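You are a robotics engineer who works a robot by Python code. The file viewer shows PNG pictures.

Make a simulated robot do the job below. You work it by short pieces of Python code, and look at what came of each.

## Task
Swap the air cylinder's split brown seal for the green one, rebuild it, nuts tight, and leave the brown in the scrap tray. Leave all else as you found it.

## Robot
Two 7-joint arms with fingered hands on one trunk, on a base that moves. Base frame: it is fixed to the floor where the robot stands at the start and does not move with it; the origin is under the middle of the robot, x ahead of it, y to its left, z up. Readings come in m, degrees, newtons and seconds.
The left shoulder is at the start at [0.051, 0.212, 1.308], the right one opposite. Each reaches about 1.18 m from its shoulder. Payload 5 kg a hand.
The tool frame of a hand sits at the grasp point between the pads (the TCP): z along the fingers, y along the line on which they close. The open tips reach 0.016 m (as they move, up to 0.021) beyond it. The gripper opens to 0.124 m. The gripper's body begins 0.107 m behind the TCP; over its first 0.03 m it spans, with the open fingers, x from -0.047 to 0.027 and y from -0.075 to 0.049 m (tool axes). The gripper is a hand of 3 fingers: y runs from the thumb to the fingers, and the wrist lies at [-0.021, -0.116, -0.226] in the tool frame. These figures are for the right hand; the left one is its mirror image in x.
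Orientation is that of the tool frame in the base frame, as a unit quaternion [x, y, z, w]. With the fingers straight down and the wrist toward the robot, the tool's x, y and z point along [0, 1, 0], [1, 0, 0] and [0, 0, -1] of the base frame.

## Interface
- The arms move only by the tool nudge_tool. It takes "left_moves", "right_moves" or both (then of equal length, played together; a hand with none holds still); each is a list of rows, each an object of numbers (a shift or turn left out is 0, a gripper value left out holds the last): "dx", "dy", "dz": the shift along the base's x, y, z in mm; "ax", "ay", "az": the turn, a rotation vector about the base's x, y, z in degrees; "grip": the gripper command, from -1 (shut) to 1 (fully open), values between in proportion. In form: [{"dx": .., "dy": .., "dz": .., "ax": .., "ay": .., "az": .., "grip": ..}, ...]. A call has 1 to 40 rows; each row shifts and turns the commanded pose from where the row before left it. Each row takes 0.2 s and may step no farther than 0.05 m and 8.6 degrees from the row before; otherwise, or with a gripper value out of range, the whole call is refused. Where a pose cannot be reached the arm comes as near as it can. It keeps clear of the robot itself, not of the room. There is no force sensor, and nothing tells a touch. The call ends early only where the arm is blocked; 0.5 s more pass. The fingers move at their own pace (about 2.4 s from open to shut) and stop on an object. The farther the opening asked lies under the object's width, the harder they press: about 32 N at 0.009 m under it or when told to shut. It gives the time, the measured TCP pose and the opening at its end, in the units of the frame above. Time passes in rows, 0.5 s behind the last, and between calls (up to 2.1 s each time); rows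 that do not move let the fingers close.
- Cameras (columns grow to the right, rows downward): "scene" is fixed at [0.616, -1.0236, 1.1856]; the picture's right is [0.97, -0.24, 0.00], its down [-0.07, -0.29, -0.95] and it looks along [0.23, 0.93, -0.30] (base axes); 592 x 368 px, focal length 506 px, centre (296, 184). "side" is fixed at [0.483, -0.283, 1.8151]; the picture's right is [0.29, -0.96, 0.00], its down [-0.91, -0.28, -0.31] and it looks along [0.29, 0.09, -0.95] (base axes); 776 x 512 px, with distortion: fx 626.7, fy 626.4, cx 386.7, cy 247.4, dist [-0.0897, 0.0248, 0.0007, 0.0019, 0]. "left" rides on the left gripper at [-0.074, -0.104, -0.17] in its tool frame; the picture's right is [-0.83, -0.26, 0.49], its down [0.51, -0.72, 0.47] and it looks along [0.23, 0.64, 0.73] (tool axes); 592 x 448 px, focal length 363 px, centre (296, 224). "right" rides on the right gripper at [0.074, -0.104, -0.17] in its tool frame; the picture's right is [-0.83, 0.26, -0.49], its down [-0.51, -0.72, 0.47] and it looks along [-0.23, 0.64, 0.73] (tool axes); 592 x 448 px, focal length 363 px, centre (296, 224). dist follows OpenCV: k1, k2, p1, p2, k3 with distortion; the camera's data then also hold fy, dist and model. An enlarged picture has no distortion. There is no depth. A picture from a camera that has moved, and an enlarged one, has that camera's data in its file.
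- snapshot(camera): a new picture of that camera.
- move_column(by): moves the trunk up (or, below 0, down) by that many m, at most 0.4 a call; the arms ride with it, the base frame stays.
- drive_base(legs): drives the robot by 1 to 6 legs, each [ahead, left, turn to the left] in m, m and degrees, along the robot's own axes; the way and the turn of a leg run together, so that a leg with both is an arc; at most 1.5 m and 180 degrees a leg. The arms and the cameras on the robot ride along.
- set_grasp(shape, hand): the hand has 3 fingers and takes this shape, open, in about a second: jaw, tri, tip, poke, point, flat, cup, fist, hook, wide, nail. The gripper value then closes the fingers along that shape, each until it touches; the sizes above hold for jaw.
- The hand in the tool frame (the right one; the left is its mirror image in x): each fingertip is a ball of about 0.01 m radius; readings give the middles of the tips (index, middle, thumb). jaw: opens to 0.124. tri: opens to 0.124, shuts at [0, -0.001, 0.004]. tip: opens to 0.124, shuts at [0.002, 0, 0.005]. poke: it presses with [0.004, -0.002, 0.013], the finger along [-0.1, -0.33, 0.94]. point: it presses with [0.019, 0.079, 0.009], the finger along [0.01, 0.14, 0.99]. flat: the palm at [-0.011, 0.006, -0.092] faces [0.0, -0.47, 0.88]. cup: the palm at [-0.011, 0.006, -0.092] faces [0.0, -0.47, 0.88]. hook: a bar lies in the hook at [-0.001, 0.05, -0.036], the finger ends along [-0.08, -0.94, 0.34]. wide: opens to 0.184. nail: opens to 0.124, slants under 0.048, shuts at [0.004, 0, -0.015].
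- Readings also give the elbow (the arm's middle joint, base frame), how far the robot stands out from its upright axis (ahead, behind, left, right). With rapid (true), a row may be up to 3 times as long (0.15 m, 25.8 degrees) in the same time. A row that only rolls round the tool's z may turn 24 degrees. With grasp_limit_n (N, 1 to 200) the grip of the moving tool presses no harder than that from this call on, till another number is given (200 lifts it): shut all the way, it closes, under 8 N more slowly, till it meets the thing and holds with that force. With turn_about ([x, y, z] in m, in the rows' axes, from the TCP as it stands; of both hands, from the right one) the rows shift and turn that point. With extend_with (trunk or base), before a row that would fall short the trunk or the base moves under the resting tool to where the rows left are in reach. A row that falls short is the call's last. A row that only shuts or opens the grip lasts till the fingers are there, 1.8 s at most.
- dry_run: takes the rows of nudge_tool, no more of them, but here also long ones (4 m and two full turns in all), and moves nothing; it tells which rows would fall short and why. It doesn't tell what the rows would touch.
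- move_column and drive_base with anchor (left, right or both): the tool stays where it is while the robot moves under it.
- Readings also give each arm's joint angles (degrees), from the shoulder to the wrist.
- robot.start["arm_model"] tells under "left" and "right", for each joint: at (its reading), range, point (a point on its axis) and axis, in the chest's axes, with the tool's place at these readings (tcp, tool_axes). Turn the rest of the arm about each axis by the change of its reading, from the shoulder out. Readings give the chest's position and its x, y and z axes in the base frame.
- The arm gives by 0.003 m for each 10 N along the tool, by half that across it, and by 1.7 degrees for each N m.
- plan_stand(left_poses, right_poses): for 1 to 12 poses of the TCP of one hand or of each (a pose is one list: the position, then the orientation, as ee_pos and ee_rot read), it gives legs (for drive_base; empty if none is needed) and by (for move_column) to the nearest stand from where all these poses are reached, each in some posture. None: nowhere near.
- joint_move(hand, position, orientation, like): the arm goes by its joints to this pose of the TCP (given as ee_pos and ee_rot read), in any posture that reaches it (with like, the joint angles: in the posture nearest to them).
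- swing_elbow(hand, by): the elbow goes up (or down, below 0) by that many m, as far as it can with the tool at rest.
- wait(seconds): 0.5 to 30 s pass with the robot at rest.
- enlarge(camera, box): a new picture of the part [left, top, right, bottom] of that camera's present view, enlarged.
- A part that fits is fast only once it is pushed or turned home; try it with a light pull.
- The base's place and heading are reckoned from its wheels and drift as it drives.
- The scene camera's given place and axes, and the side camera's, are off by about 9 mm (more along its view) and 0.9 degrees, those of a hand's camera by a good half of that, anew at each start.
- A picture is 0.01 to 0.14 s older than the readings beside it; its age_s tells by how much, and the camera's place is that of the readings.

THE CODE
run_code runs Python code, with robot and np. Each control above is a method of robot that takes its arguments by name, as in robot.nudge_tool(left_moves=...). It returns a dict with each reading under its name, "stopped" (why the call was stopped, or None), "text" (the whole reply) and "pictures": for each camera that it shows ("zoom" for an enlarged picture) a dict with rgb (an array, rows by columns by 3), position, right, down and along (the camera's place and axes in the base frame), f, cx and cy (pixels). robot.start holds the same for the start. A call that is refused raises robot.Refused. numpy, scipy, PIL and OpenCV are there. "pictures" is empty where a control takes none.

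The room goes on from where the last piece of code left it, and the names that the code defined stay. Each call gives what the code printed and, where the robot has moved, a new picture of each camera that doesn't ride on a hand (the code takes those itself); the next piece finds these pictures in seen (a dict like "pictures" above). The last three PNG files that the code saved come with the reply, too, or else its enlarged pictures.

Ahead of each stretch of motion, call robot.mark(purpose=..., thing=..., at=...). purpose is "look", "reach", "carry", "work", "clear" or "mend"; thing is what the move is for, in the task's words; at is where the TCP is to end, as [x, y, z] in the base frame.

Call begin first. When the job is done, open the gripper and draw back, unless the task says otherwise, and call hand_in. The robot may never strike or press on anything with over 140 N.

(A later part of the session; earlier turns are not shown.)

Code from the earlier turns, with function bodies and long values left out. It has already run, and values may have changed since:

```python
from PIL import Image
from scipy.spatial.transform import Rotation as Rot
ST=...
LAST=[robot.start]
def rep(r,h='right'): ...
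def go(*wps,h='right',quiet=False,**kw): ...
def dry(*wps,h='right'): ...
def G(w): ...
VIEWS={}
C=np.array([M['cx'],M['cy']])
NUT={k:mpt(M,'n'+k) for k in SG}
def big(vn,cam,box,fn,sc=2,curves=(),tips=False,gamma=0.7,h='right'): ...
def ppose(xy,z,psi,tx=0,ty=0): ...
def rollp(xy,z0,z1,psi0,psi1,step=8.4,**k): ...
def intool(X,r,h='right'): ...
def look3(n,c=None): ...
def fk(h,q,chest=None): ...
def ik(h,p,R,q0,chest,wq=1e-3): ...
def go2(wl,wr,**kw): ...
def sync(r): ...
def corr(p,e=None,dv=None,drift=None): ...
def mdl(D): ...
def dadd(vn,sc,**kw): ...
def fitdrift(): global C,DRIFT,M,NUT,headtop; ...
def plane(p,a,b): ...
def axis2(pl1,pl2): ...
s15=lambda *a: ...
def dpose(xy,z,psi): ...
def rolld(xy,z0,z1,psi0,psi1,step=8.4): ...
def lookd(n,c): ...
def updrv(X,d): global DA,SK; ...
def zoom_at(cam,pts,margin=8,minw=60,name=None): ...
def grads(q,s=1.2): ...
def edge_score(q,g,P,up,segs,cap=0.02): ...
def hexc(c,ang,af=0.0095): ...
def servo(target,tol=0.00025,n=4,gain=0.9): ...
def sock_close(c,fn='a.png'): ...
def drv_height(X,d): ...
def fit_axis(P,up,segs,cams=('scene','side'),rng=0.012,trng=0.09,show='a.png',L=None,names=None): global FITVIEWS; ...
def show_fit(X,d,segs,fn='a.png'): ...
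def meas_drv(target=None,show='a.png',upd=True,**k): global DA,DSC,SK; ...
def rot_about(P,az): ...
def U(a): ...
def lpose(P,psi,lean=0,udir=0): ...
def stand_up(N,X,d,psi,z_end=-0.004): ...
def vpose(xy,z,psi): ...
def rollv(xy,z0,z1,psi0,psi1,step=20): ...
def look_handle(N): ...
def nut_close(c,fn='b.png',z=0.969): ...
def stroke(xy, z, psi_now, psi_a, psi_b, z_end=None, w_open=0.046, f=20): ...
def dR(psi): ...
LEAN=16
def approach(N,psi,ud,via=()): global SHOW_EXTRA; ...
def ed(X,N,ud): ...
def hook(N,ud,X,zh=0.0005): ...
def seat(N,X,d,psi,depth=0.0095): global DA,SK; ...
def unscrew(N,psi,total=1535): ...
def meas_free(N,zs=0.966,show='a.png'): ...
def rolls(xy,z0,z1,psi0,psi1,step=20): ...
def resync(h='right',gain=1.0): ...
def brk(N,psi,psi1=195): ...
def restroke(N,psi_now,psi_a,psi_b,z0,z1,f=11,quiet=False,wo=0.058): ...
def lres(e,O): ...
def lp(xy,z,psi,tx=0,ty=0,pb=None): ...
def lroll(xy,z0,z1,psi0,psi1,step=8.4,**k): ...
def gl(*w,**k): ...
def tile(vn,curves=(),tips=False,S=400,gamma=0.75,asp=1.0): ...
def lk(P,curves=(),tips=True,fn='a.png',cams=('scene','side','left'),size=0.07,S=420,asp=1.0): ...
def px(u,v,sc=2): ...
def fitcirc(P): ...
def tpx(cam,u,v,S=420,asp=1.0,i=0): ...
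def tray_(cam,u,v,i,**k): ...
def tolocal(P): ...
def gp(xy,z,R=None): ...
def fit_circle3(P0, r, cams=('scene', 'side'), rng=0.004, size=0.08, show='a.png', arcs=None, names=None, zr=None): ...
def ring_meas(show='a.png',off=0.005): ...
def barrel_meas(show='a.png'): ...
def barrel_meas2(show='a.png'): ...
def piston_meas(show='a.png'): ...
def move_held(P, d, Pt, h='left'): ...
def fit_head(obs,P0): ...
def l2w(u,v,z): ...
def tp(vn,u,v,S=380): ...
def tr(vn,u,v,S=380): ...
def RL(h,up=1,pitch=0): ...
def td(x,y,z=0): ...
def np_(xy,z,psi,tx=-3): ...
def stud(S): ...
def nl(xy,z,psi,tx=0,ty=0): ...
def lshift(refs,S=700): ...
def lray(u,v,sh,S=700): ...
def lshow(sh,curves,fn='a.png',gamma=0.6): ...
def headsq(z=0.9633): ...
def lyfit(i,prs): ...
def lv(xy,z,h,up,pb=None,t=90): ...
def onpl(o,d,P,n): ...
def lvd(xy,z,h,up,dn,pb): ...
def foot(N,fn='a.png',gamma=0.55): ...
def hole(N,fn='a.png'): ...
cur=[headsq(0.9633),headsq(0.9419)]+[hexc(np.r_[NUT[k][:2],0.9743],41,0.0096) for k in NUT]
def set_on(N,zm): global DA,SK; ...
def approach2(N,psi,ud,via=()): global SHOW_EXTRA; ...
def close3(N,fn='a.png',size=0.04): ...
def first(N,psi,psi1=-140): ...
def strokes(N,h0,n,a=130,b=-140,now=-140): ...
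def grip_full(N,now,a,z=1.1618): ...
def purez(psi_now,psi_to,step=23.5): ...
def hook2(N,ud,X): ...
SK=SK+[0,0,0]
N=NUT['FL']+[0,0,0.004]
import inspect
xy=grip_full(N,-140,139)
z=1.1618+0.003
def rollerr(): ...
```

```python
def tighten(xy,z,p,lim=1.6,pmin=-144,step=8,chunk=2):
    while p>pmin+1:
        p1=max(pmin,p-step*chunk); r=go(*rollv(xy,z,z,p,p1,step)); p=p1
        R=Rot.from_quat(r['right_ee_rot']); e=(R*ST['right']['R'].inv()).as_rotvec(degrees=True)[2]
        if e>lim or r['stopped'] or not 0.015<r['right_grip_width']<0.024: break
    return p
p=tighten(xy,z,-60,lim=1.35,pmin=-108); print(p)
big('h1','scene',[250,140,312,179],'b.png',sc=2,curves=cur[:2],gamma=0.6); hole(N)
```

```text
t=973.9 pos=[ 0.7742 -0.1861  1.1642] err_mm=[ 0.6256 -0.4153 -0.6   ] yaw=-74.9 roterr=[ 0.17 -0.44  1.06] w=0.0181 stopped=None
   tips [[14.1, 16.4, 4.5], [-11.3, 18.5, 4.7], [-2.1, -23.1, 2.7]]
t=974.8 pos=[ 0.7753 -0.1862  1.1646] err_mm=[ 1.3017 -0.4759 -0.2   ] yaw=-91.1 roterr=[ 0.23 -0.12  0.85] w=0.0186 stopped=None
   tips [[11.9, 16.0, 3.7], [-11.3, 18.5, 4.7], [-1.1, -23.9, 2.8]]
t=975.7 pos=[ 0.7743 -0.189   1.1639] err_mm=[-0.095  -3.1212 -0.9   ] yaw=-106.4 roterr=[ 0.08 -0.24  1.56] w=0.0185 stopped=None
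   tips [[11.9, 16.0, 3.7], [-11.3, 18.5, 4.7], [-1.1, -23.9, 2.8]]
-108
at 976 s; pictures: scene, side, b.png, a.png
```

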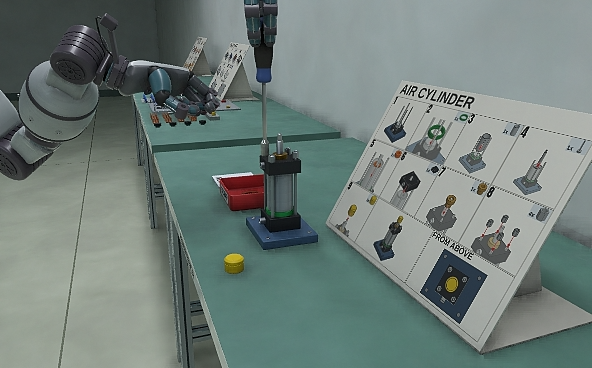

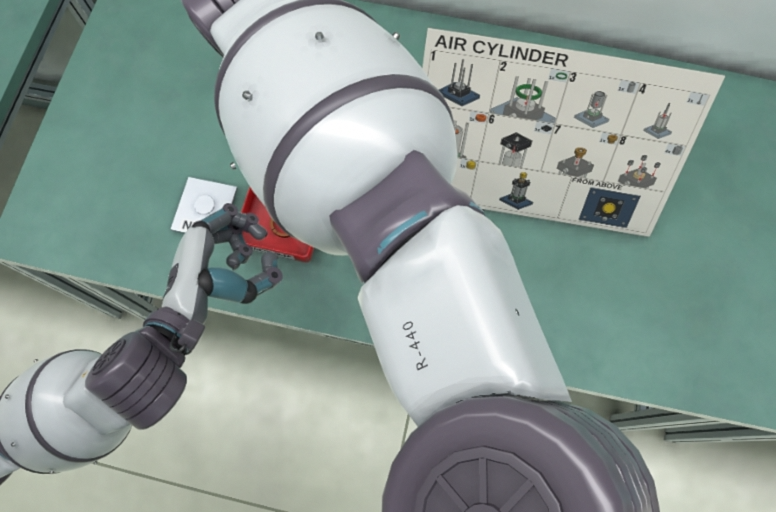

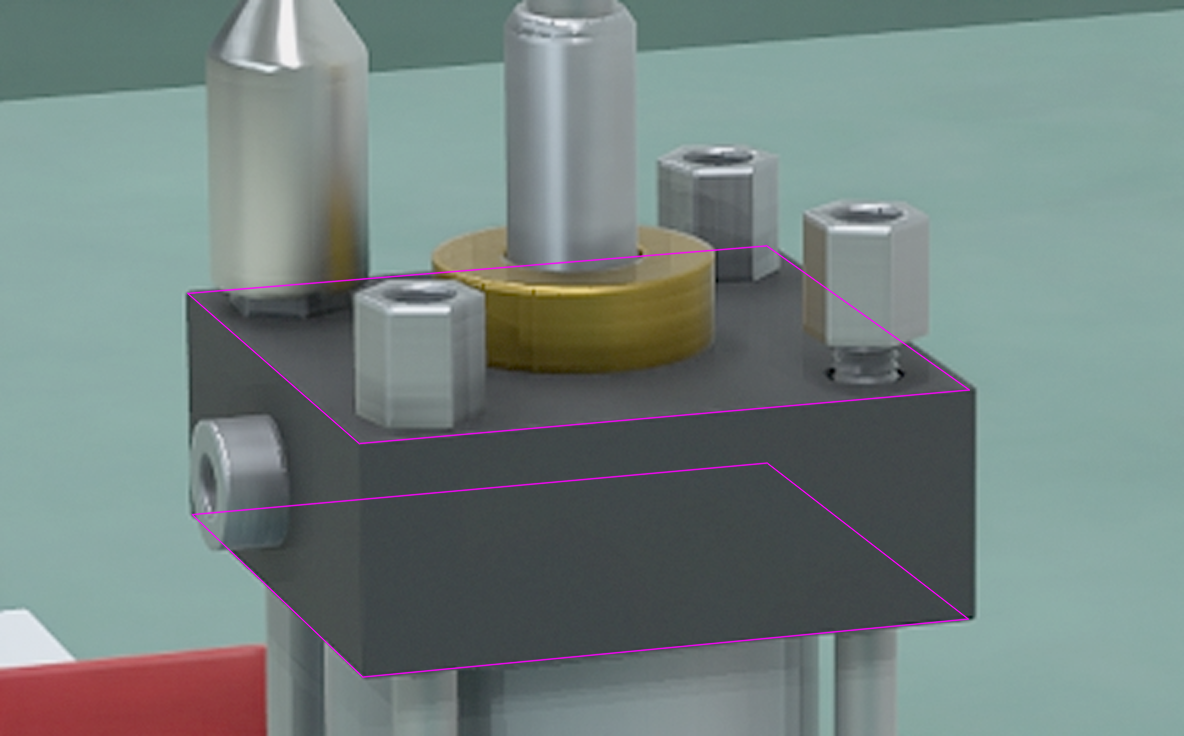

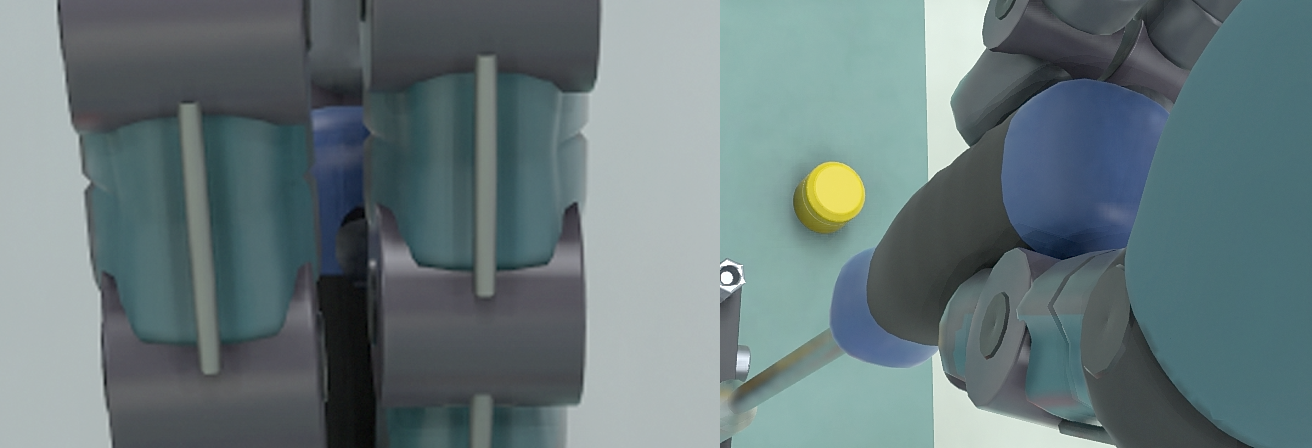

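```python
p=tighten(xy,z,-108,lim=1.8,pmin=-144,step=6,chunk=2); print(p)
big('h1','scene',[250,140,312,179],'b.png',sc=2,curves=cur[:2],gamma=0.6); hole(N)
```

```text
t=976.6 pos=[ 0.7744 -0.1886  1.164 ] err_mm=[-0.256  -2.5364 -0.8   ] yaw=-118.2 roterr=[-0.17 -0.19  1.76] w=0.0185 stopped=None
   tips [[11.9, 16.0, 3.7], [-10.6, 19.4, 5.2], [-1.7, -23.0, 3.0]]
t=977.5 pos=[ 0.7744 -0.1885  1.1638] err_mm=[-0.4728 -2.2013 -1.    ] yaw=-130.3 roterr=[-0.15 -0.07  1.65] w=0.0186 stopped=None
   tips [[11.9, 16.0, 3.7], [-10.6, 19.4, 5.2], [-2.8, -22.3, 3.2]]
t=978.4 pos=[ 0.7734 -0.1867  1.1631] err_mm=[-1.636  -0.1263 -1.7   ] yaw=-142.4 roterr=[ 0.15 -0.21  1.64] w=0.0194 stopped=None
   tips [[12.5, 17.0, 4.3], [-14.4, 18.4, 4.8], [-2.3, -21.6, 2.9]]
-144
at 978 s; pictures: scene, side, b.png, a.png
```

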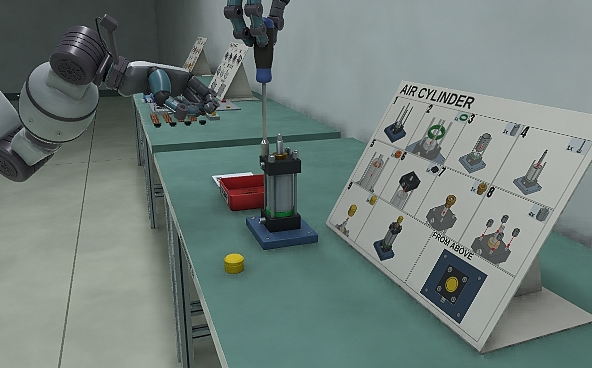

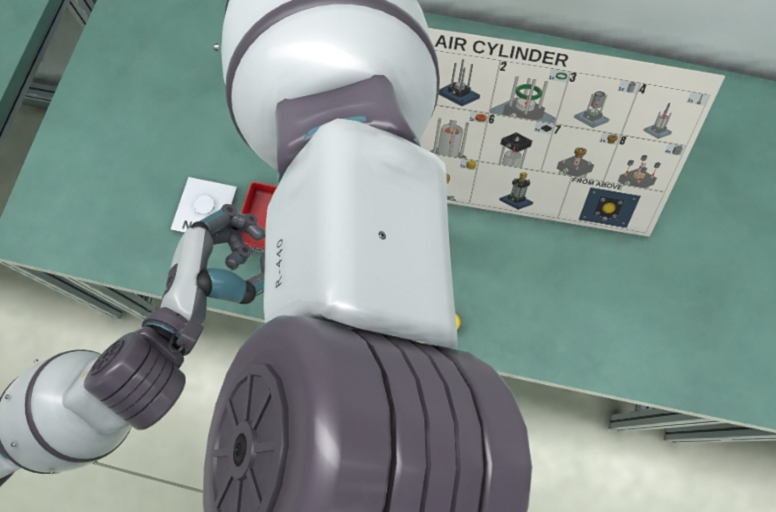

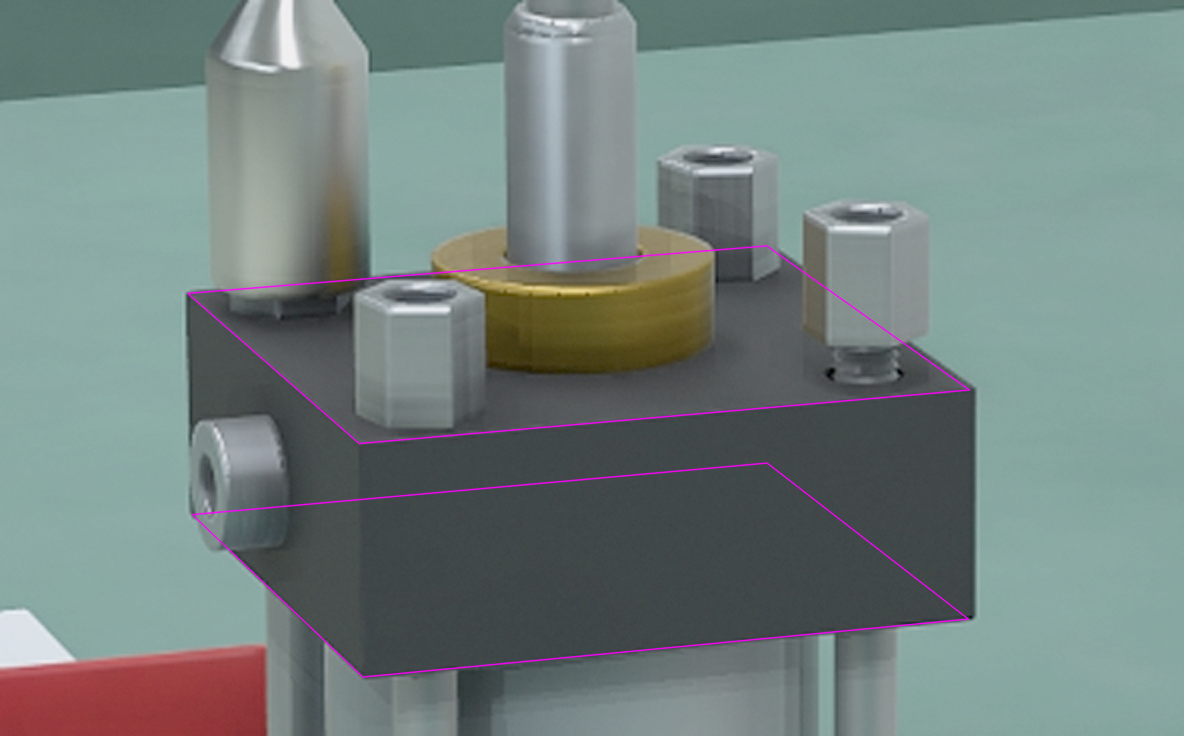

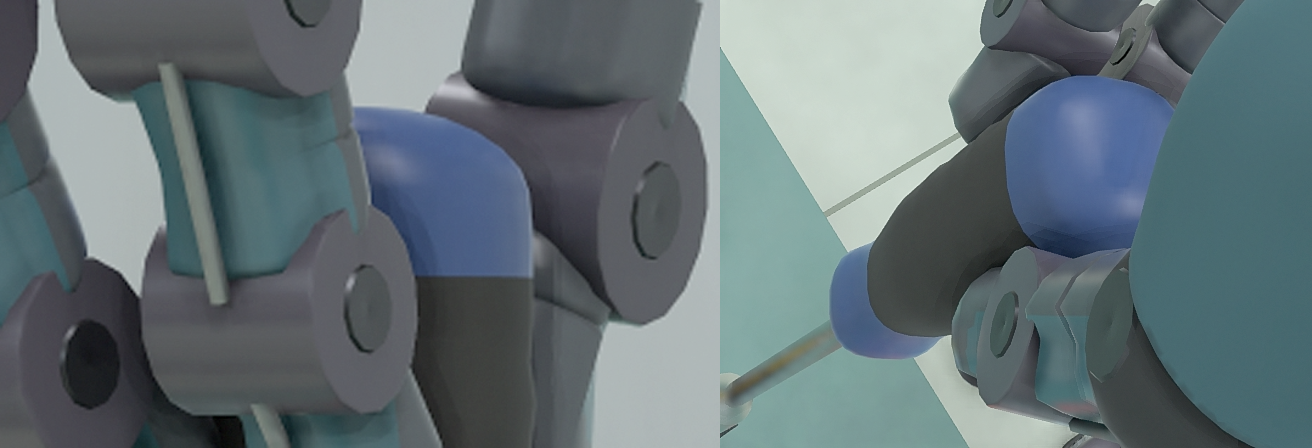

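```python
xy=grip_full(N,-144,138); z=1.1618+0.003
foot(N,'c.png')
go(dict(d=[0,0,0.003]),*rollv(xy,z,z,138,117,7))
foot(N,'b.png'); hole(N)
```

```text
t=984.9 pos=[ 0.7752 -0.187   1.1619] err_mm=[0.6399 1.4393 0.1   ] yaw=138.1 roterr=[-0.06 -0.15  0.05] w=0.0236 stopped=None
   tips [[13.2, 21.4, 4.9], [-13.0, 19.5, 4.5], [-0.4, -21.4, 3.1]]
t=986.2 pos=[ 0.7765 -0.1864  1.1654] err_mm=[2.4401 2.2854 0.6   ] yaw=118.0 roterr=[-0.47  0.    1.02] w=0.0197 stopped=None
   tips [[14.0, 19.7, 4.8], [-13.2, 20.1, 3.5], [-5.8, -21.1, 3.1]]
at 986 s; pictures: scene, side, c.png, b.png, a.png
```

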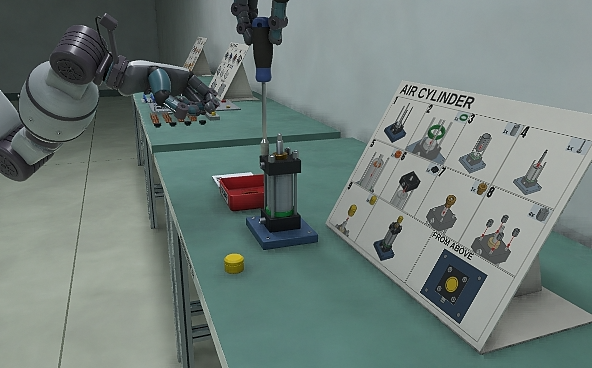

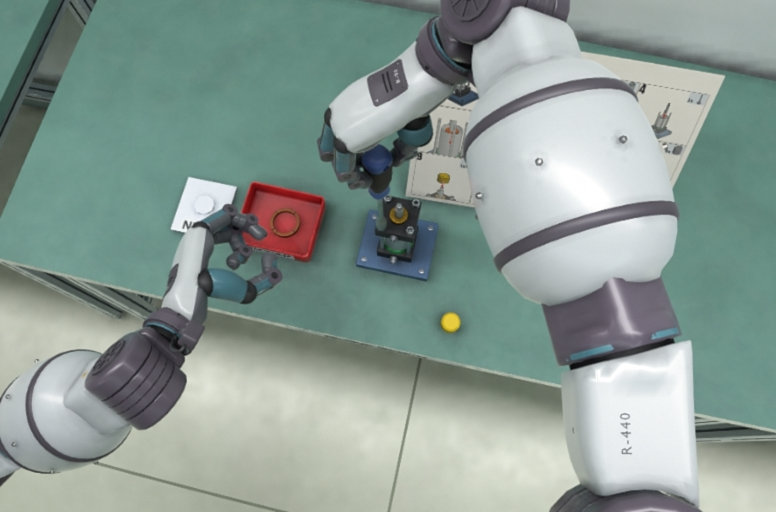

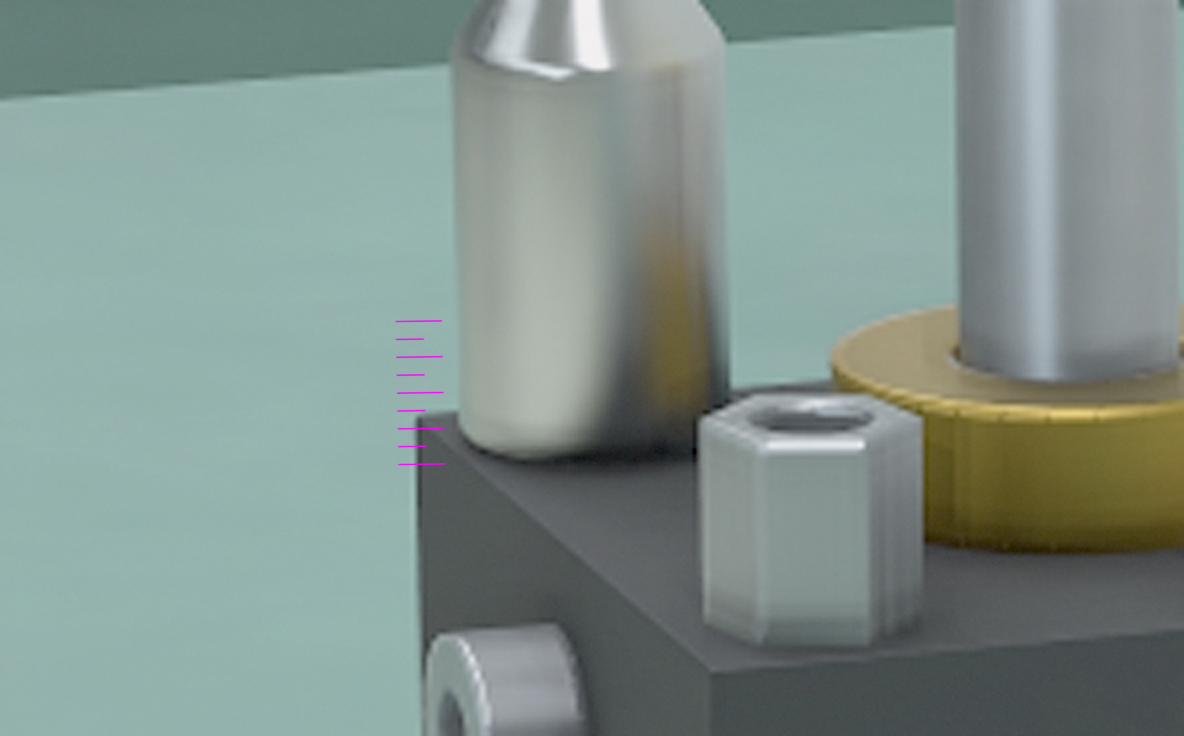

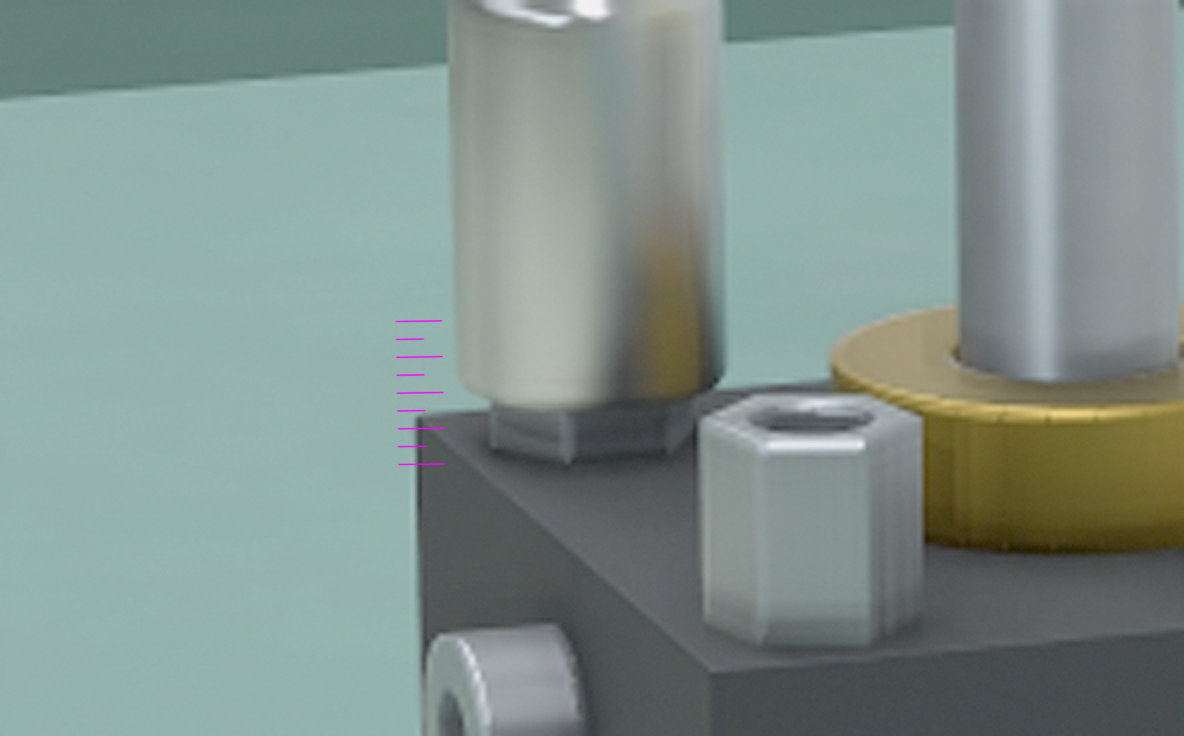

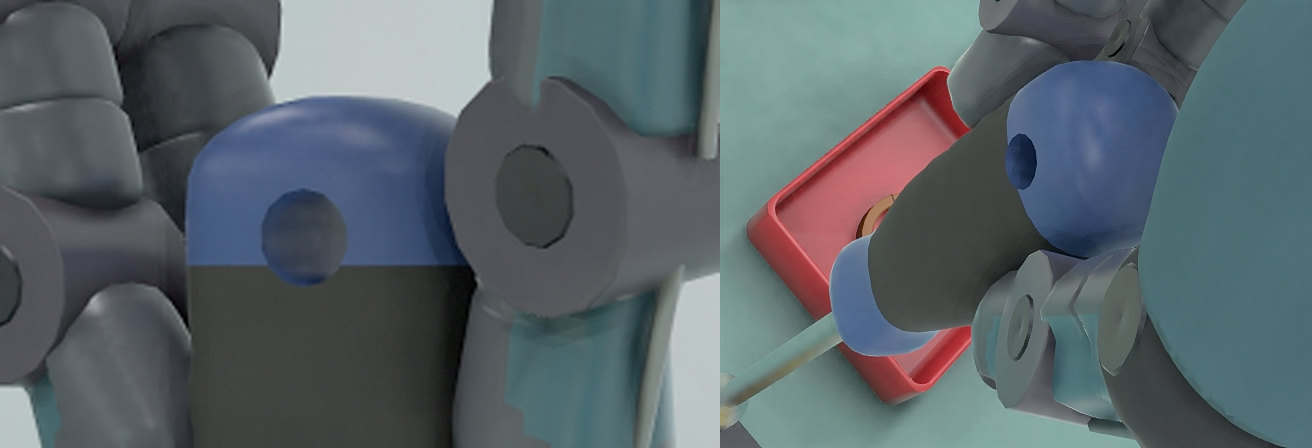

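```python
def strip(N):
    vn=zoom_at('scene',[[N[0],N[1],0.968]],minw=24,name='ft'); a=(255*(VIEWS['ft']['rgb']/255.)**0.45).astype('uint8')[170:250,200:400]
    return np.asarray(Image.fromarray(a).resize((600,240),Image.BICUBIC))
ims=[strip(N)]
p=117
for k in range(2):
    r=go(*rollv(xy,z,z,p,p-10,5)); p-=10; ims.append(strip(N))
    e=(Rot.from_quat(r['right_ee_rot'])*ST['right']['R'].inv()).as_rotvec(degrees=True)[2]
    if e>1.8: break
Image.fromarray(np.vstack(ims)).save('b.png'); hole(N); print(p)
```

```text
t=987.2 pos=[ 0.7742 -0.1884  1.166 ] err_mm=[0.4022 0.3348 1.2   ] yaw=108.6 roterr=[-0.37  0.18  1.64] w=0.0186 stopped=None
   tips [[14.0, 19.7, 4.8], [-13.2, 20.1, 3.5], [-8.2, -21.1, 3.3]]
t=988.1 pos=[ 0.7739 -0.1885  1.1657] err_mm=[0.3688 0.2381 0.9   ] yaw=98.7 roterr=[-0.13  0.22  1.72] w=0.0188 stopped=None
   tips [[13.1, 19.6, 5.1], [-13.2, 20.1, 3.5], [-8.2, -21.1, 3.3]]
97
at 988 s; pictures: scene, side, b.png, a.png
```

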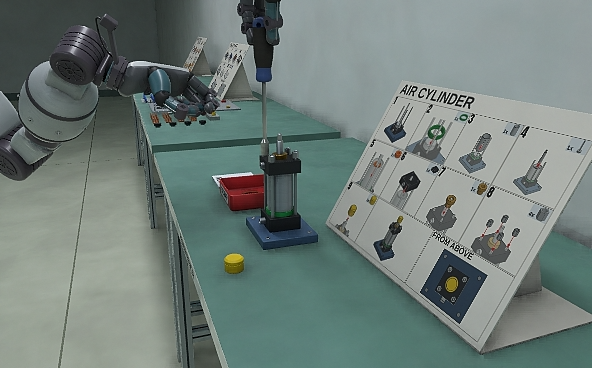

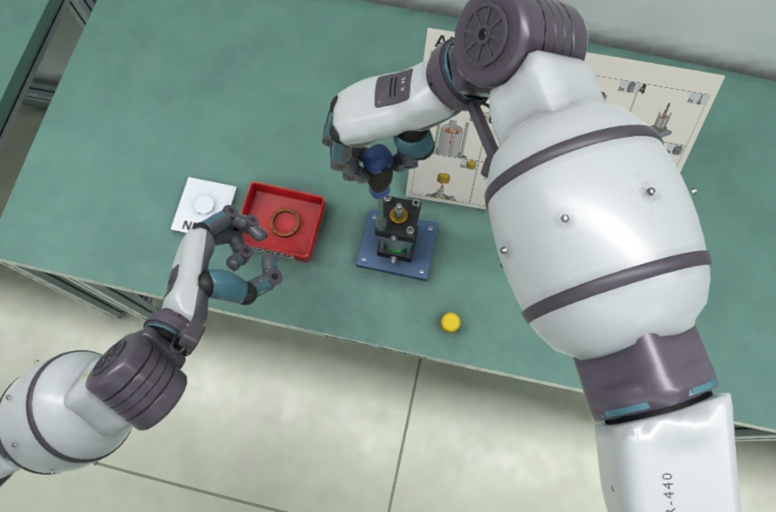

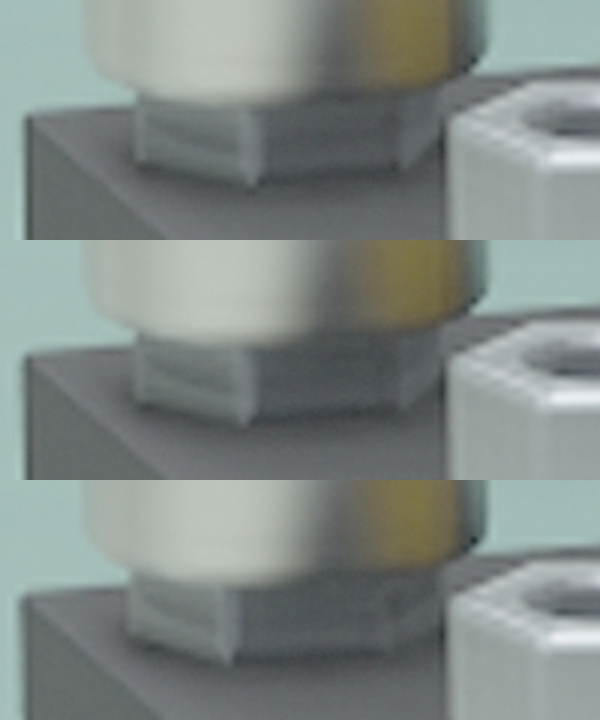

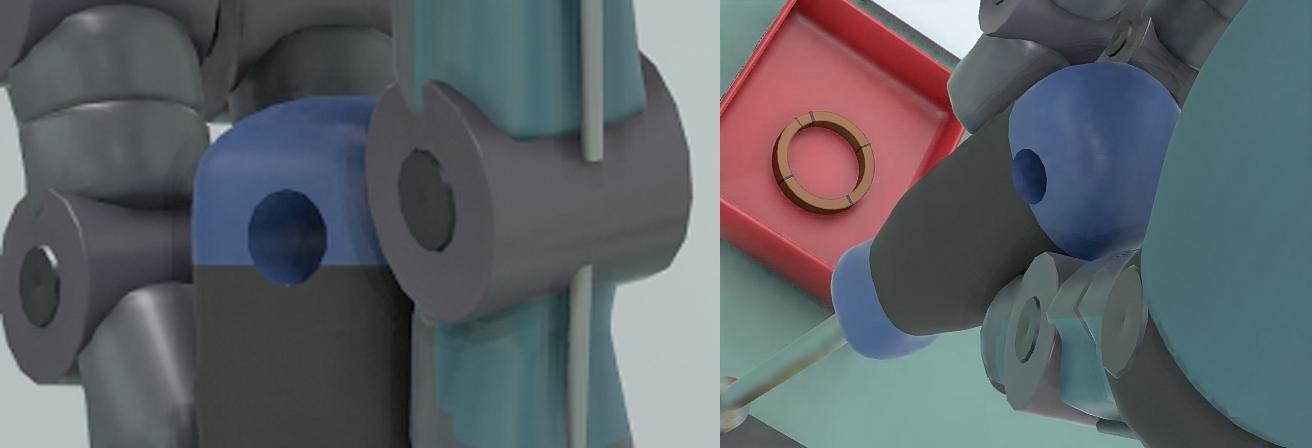

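```python
go(*rollv(xy,z,z,97,140,15),quiet=True)
set_on(N,0.9665); NFL=N.copy()
N=NUT['BR']+np.array([0,0,0.004]); psi=129; ud=309
via=[dict(d=[0,0,0.014],n=2),dict(**lpose(np.r_[NFL[:2]+[0.002,-0.004],1.016],136,3,ud)),dict(**lpose(np.r_[C[:2]+[0.012,-0.016],1.019],132,9,ud))]
print(dry(*via,dict(**lpose(N+U(ud)*0.004+[0,0,0.013],psi,LEAN,ud),w=8.4),dict(**lpose(N+U(ud)*0.004+[0,0,0.005],psi,LEAN,ud),n=2)))
hole(NFL)
```

```text
right hand would fall short: row 5, 6, 7 (row 5: joint 5, 6 at its end (1 is at the shoulder); short by 0.049 m and 7.0 degrees; no clear posture reaches the last pose from here; it does with the base 0.1 m ahead and 0.0 to the left; it does with the tool turned by [-3.0, -29.0, -6.0] degrees about the base axes; with extend_with the robot looks for a place from which the rows are in reach)
right fingertips at the last pose, as now bent (base frame): [[0.834, -0.26, 1.176], [0.861, -0.255, 1.175], [0.862, -0.293, 1.166]]
None
at 989 s; pictures: scene, side, a.png
```

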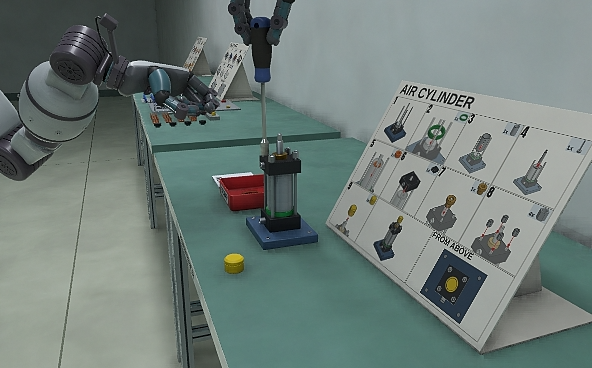

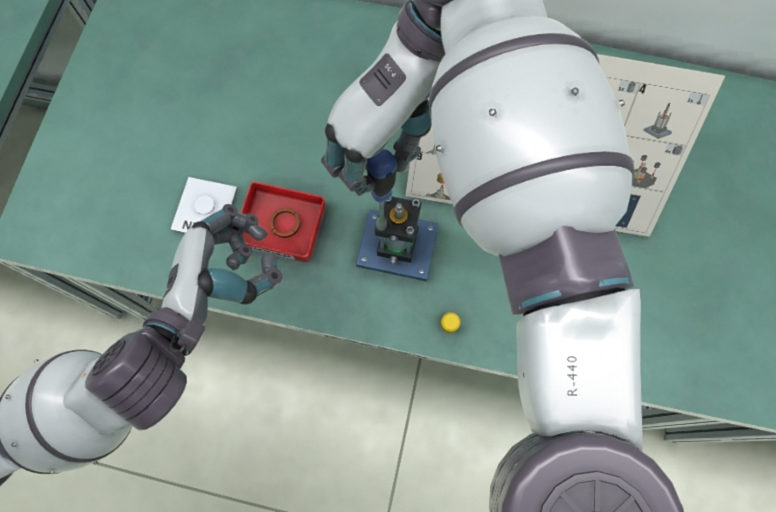

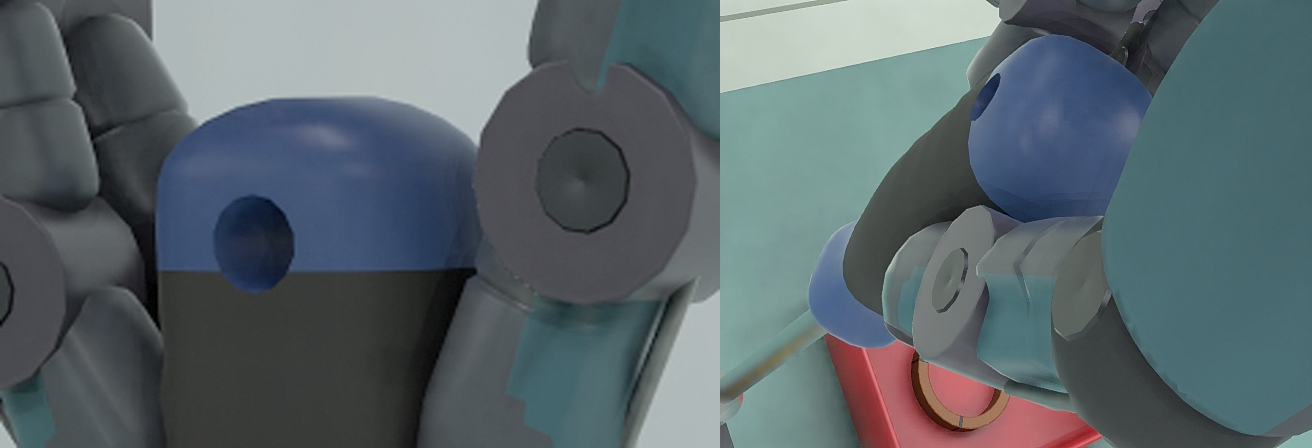

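```python
rep(LAST[0])
X,d=meas_drv(None,upd=False)
ud=249
via=[dict(d=[0,0,0.014],n=2),dict(**lpose(np.r_[NFL[:2]+[0.002,-0.004],1.016],136,3,ud)),dict(**lpose(np.r_[C[:2]+[0.012,-0.016],1.019],132,9,ud))]
dry(*via,dict(**lpose(N+U(ud)*0.004+[0,0,0.013],psi,LEAN,ud),w=8.4),dict(**lpose(N+U(ud)*0.004+[0,0,0.005],psi,LEAN,ud),n=2))
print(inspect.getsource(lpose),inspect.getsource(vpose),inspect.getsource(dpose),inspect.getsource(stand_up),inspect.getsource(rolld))
```

```text
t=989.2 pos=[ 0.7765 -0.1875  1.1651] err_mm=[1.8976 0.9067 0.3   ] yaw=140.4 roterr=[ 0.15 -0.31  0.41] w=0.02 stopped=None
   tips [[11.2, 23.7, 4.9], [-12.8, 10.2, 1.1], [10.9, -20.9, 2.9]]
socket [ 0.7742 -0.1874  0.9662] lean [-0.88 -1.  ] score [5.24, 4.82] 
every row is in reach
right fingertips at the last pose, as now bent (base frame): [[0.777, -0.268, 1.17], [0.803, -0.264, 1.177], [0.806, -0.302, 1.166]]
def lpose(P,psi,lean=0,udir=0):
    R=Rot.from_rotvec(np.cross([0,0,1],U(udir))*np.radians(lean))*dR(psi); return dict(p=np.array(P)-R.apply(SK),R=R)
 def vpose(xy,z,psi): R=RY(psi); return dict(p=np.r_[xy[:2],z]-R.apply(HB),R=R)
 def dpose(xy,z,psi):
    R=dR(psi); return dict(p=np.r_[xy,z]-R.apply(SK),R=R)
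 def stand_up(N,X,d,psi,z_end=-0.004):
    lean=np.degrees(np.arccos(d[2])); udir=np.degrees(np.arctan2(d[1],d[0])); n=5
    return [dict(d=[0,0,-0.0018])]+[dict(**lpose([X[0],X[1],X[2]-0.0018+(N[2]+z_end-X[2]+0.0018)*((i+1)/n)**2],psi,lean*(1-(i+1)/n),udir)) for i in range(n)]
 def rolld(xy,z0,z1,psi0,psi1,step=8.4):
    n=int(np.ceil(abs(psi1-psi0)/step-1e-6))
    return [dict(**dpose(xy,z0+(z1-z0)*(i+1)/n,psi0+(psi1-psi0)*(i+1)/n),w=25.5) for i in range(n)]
at 989 s; pictures: scene, side, a.png
```

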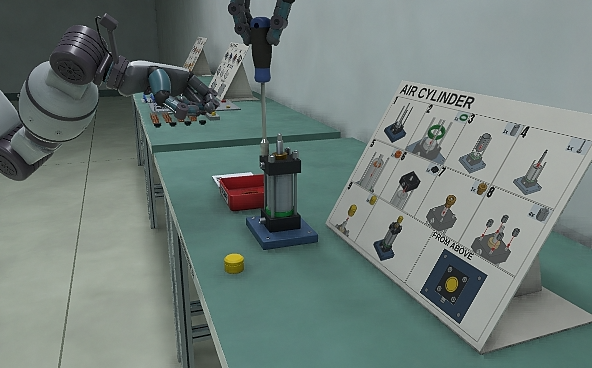

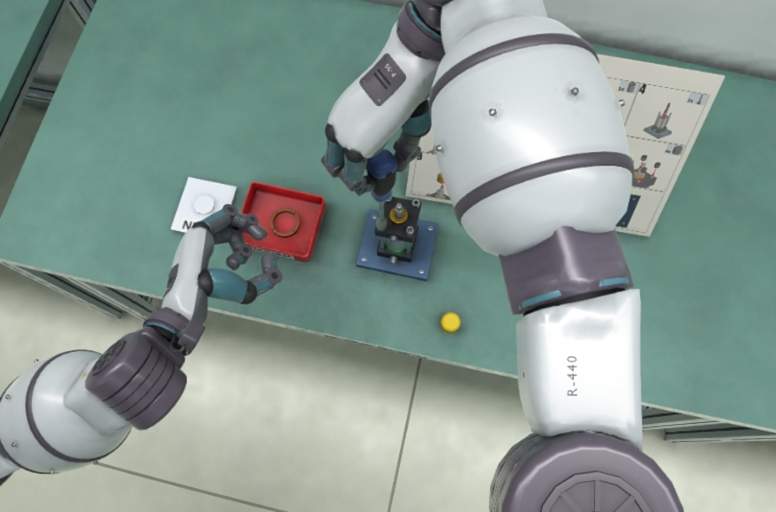

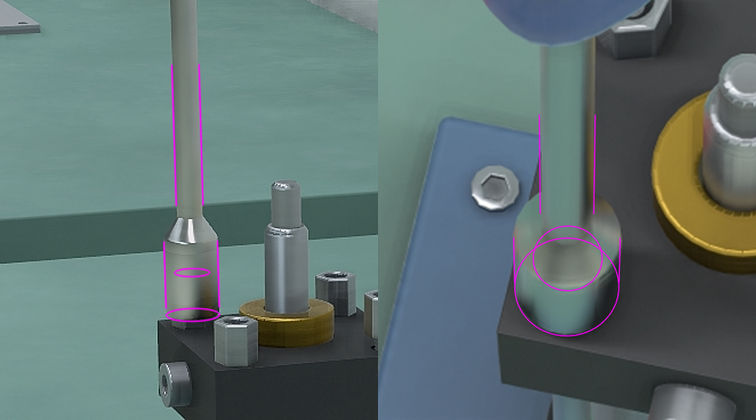

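```python
xy=NFL[:2]+[-0.0005,0.0005]
go(dict(g=G(0.052)),dict(**vpose(xy,1.1618,142)),dict(g=-1),dict(n=1),grasp_limit_n=11)
set_on(NFL,0.9633); hole(NFL,'b.png')
```

```text
t=992.7 pos=[ 0.7751 -0.1868  1.1624] err_mm=[0.4565 1.5726 0.6   ] yaw=142.5 roterr=[-0.21 -0.1   0.46] w=0.026 stopped=None
   tips [[13.7, 22.0, 5.0], [-12.2, 20.2, 5.3], [0.0, -24.8, 3.2]]
at 993 s; pictures: scene, side, b.png
```

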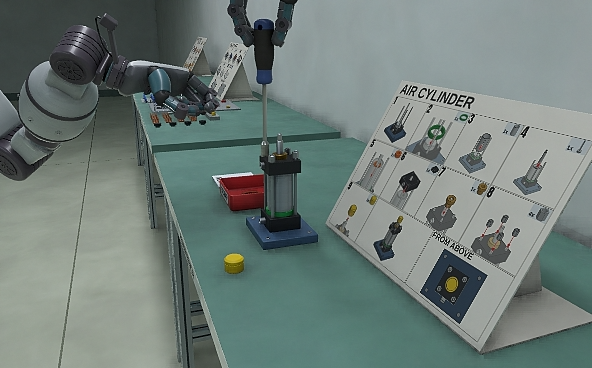

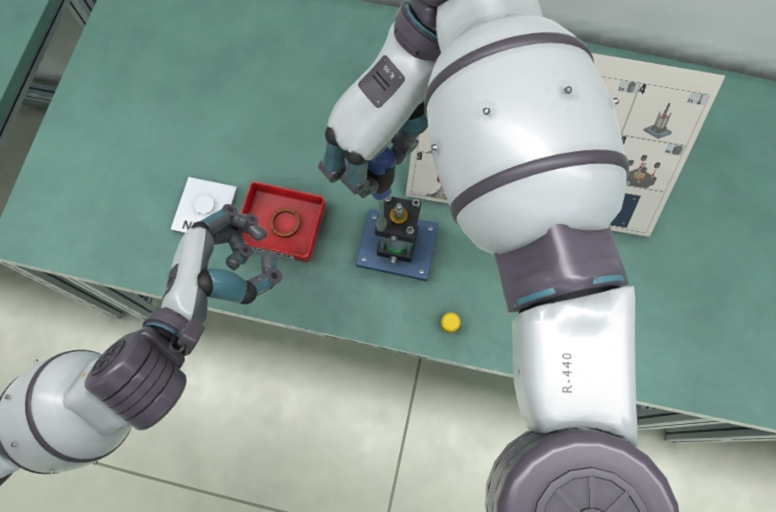

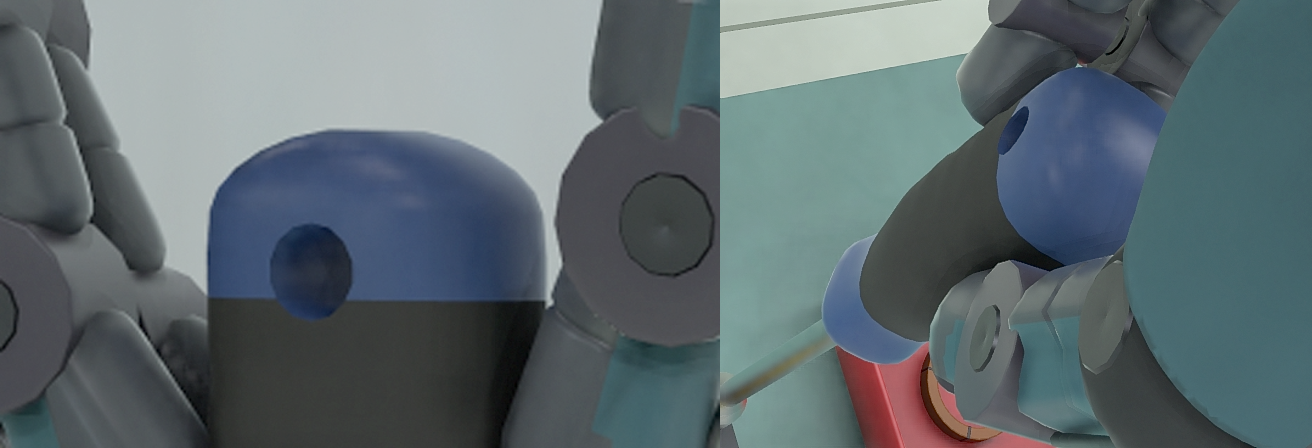

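```python
robot.mark(purpose='reach',thing='back-right nut',at=[0.80,-0.282,1.176])
via=[dict(d=[0,0,0.014],n=2),dict(**lpose(np.r_[NFL[:2]+[0.002,-0.004],1.018],137,3,ud)),dict(**lpose(np.r_[C[:2]+[0.014,-0.018],1.020],132,9,ud))]
X,d=approach2(N,psi,ud,via)
```

```text
t=995.3 pos=[ 0.8002 -0.2814  1.1738] err_mm=[ 1.3701 -0.122  -0.121 ] yaw=130.4 roterr=[-0.59 -0.46  0.45] w=0.0248 stopped=None
   tips [[11.8, 21.9, 5.1], [-12.5, 18.8, 5.1], [-0.4, -24.0, 3.4]]
socket [ 0.8165 -0.2315  0.982 ] lean [ -4.56 -14.1 ] score [5.03, 5.26] off mm [-2.99 -5.8   3.77]
e,delta,z [ 6.48 -0.72  3.77]
at 995 s; pictures: scene, side, a.png
```

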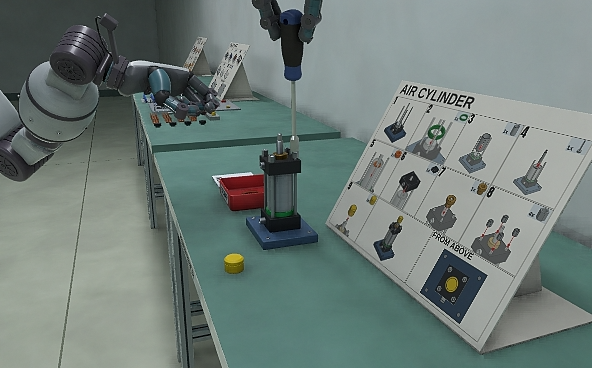

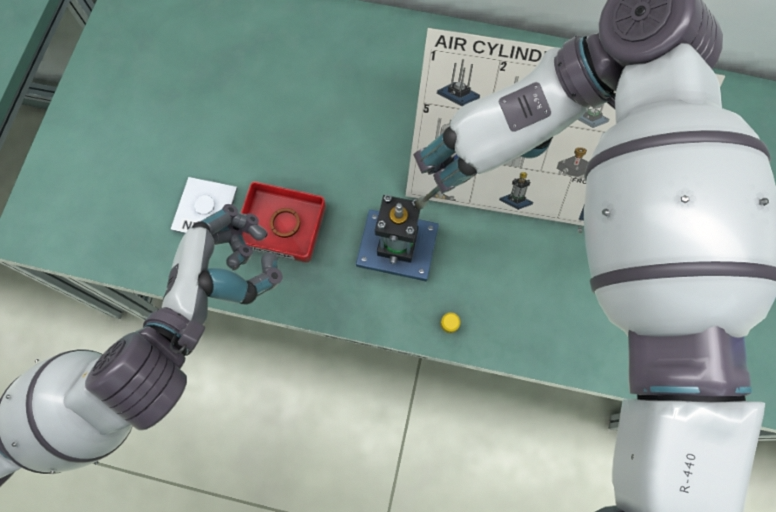

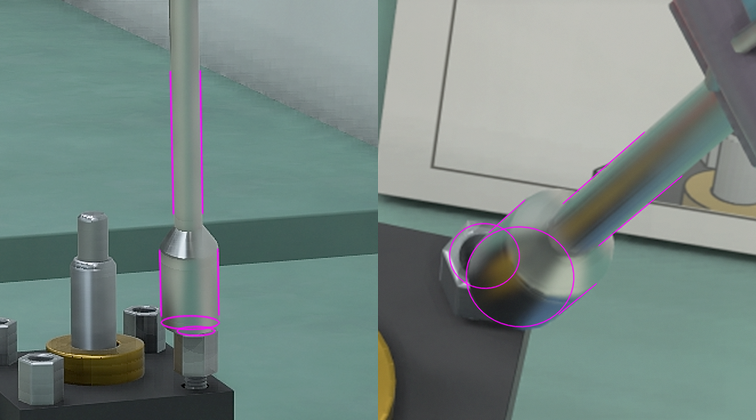

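```python
robot.mark(purpose='work',thing='back-right nut',at=[float(N[0]),float(N[1]),1.165])
X,d=hook2(N,ud,X)
```

```text
socket [ 0.8186 -0.2288  0.9792] lean [ -4.67 -14.04] score [4.98, 5.5] off mm [-0.94 -3.03  0.89]
  e,delta,z [3.16 0.21 0.89]
socket [ 0.8202 -0.2259  0.9791] lean [ -4.48 -13.76] score [4.95, 5.63] off mm [ 0.65 -0.22  0.81]
  e,delta,z [-0.03  0.68  0.81]
socket [ 0.8202 -0.2256  0.9795] lean [ -4.64 -13.93] score [4.94, 5.63] off mm [0.68 0.13 1.27]
  e,delta,z [-0.36  0.59  1.27]
socket [ 0.8202 -0.2257  0.9797] lean [ -5.19 -13.76] score [5.04, 5.52] off mm [0.65 0.03 1.47]
  e,delta,z [-0.26  0.6   1.47]
socket [ 0.8201 -0.2255  0.9797] lean [ -5.55 -13.8 ] score [5.02, 5.52] off mm [0.59 0.22 1.43]
  e,delta,z [-0.42  0.47  1.43]
at 999 s; pictures: scene, side, a.png
```

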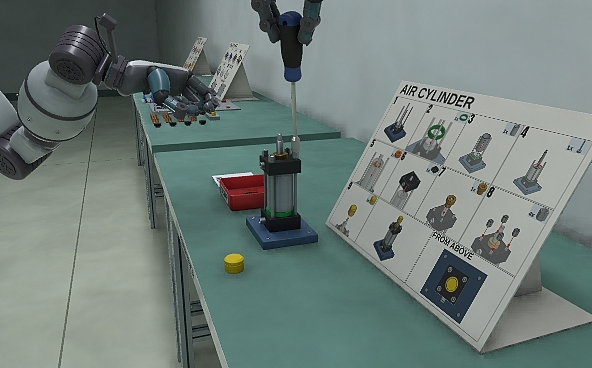

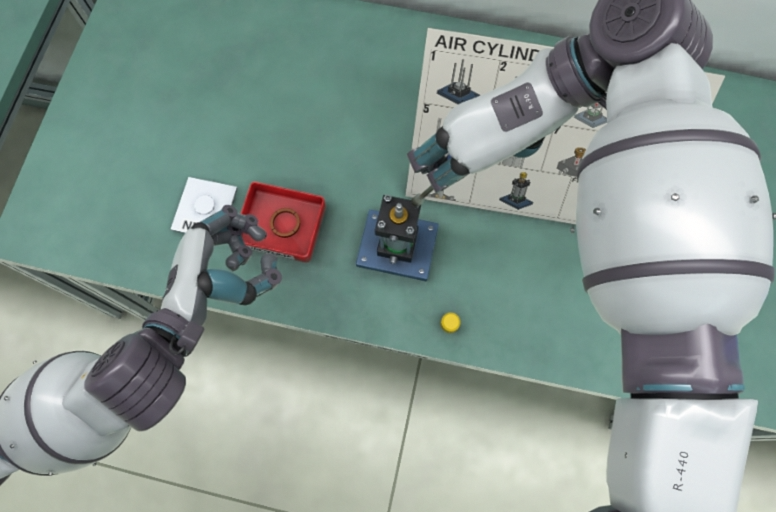

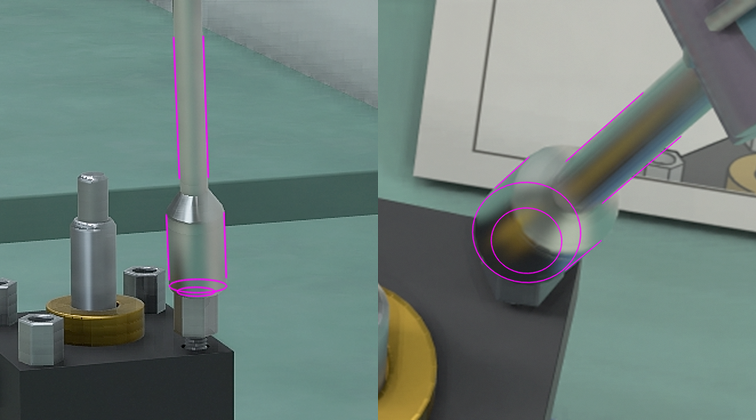

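```python
rep(LAST[0]); cmd=ST['right']
print('SK old',SK*1000,'now',cmd['R'].inv().apply(X-cmd['p'])*1000)
vn=zoom_at('scene',[[N[0],N[1],0.975]],minw=24,name='ft'); a=(255*(VIEWS['ft']['rgb']/255.)**0.55).astype('uint8')
vn=zoom_at('side',[[N[0],N[1],0.975]],minw=40,name='fs'); b=(255*(VIEWS['fs']['rgb']/255.)**0.55).astype('uint8')
b=np.asarray(Image.fromarray(b).resize((558,368)))
Image.fromarray(np.hstack([a,b])).save('b.png')
```

```text
t=999.4 pos=[ 0.7992 -0.2744  1.1706] err_mm=[-1.4998 -0.0624  6.7889] yaw=130.3 roterr=[-0.29 -0.59  0.34] w=0.0258 stopped=None
   tips [[11.8, 21.9, 5.1], [-12.5, 18.7, 4.0], [-1.1, -24.3, 3.0]]
SK old [  2.5066   0.0538 198.999 ] now [ -0.1083  -0.6665 191.4616]
at 999 s; pictures: b.png
```

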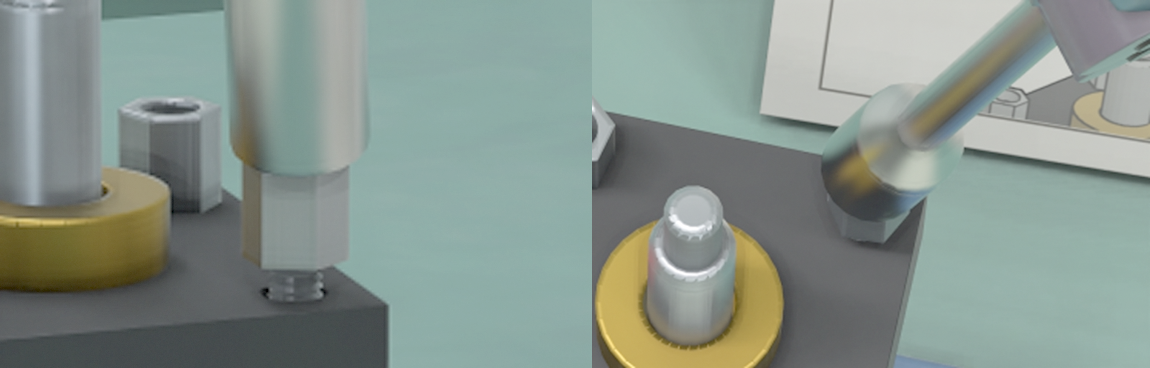

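```python
go(dict(d=[0,0,0.0065],n=2),dict(d=U(ud)*0.002-U(ud+90)*0.0004,n=2))
X,d=meas_drv(N,upd=False); print(np.round(ed(X,N,ud),2))
```

```text
t=1000.5 pos=[ 0.8001 -0.2748  1.1732] err_mm=[0.4904 1.2615 2.8889] yaw=130.3 roterr=[-0.49 -0.4   0.32] w=0.0247 stopped=None
   tips [[11.8, 21.9, 5.1], [-12.5, 18.7, 4.0], [-0.4, -25.6, 5.5]]
socket [ 0.8201 -0.2255  0.9796] lean [ -5.4  -14.13] score [5.01, 5.46] off mm [0.62 0.21 1.32]
[-0.42  0.5   1.32]
at 1000 s; pictures: scene, side, a.png
```

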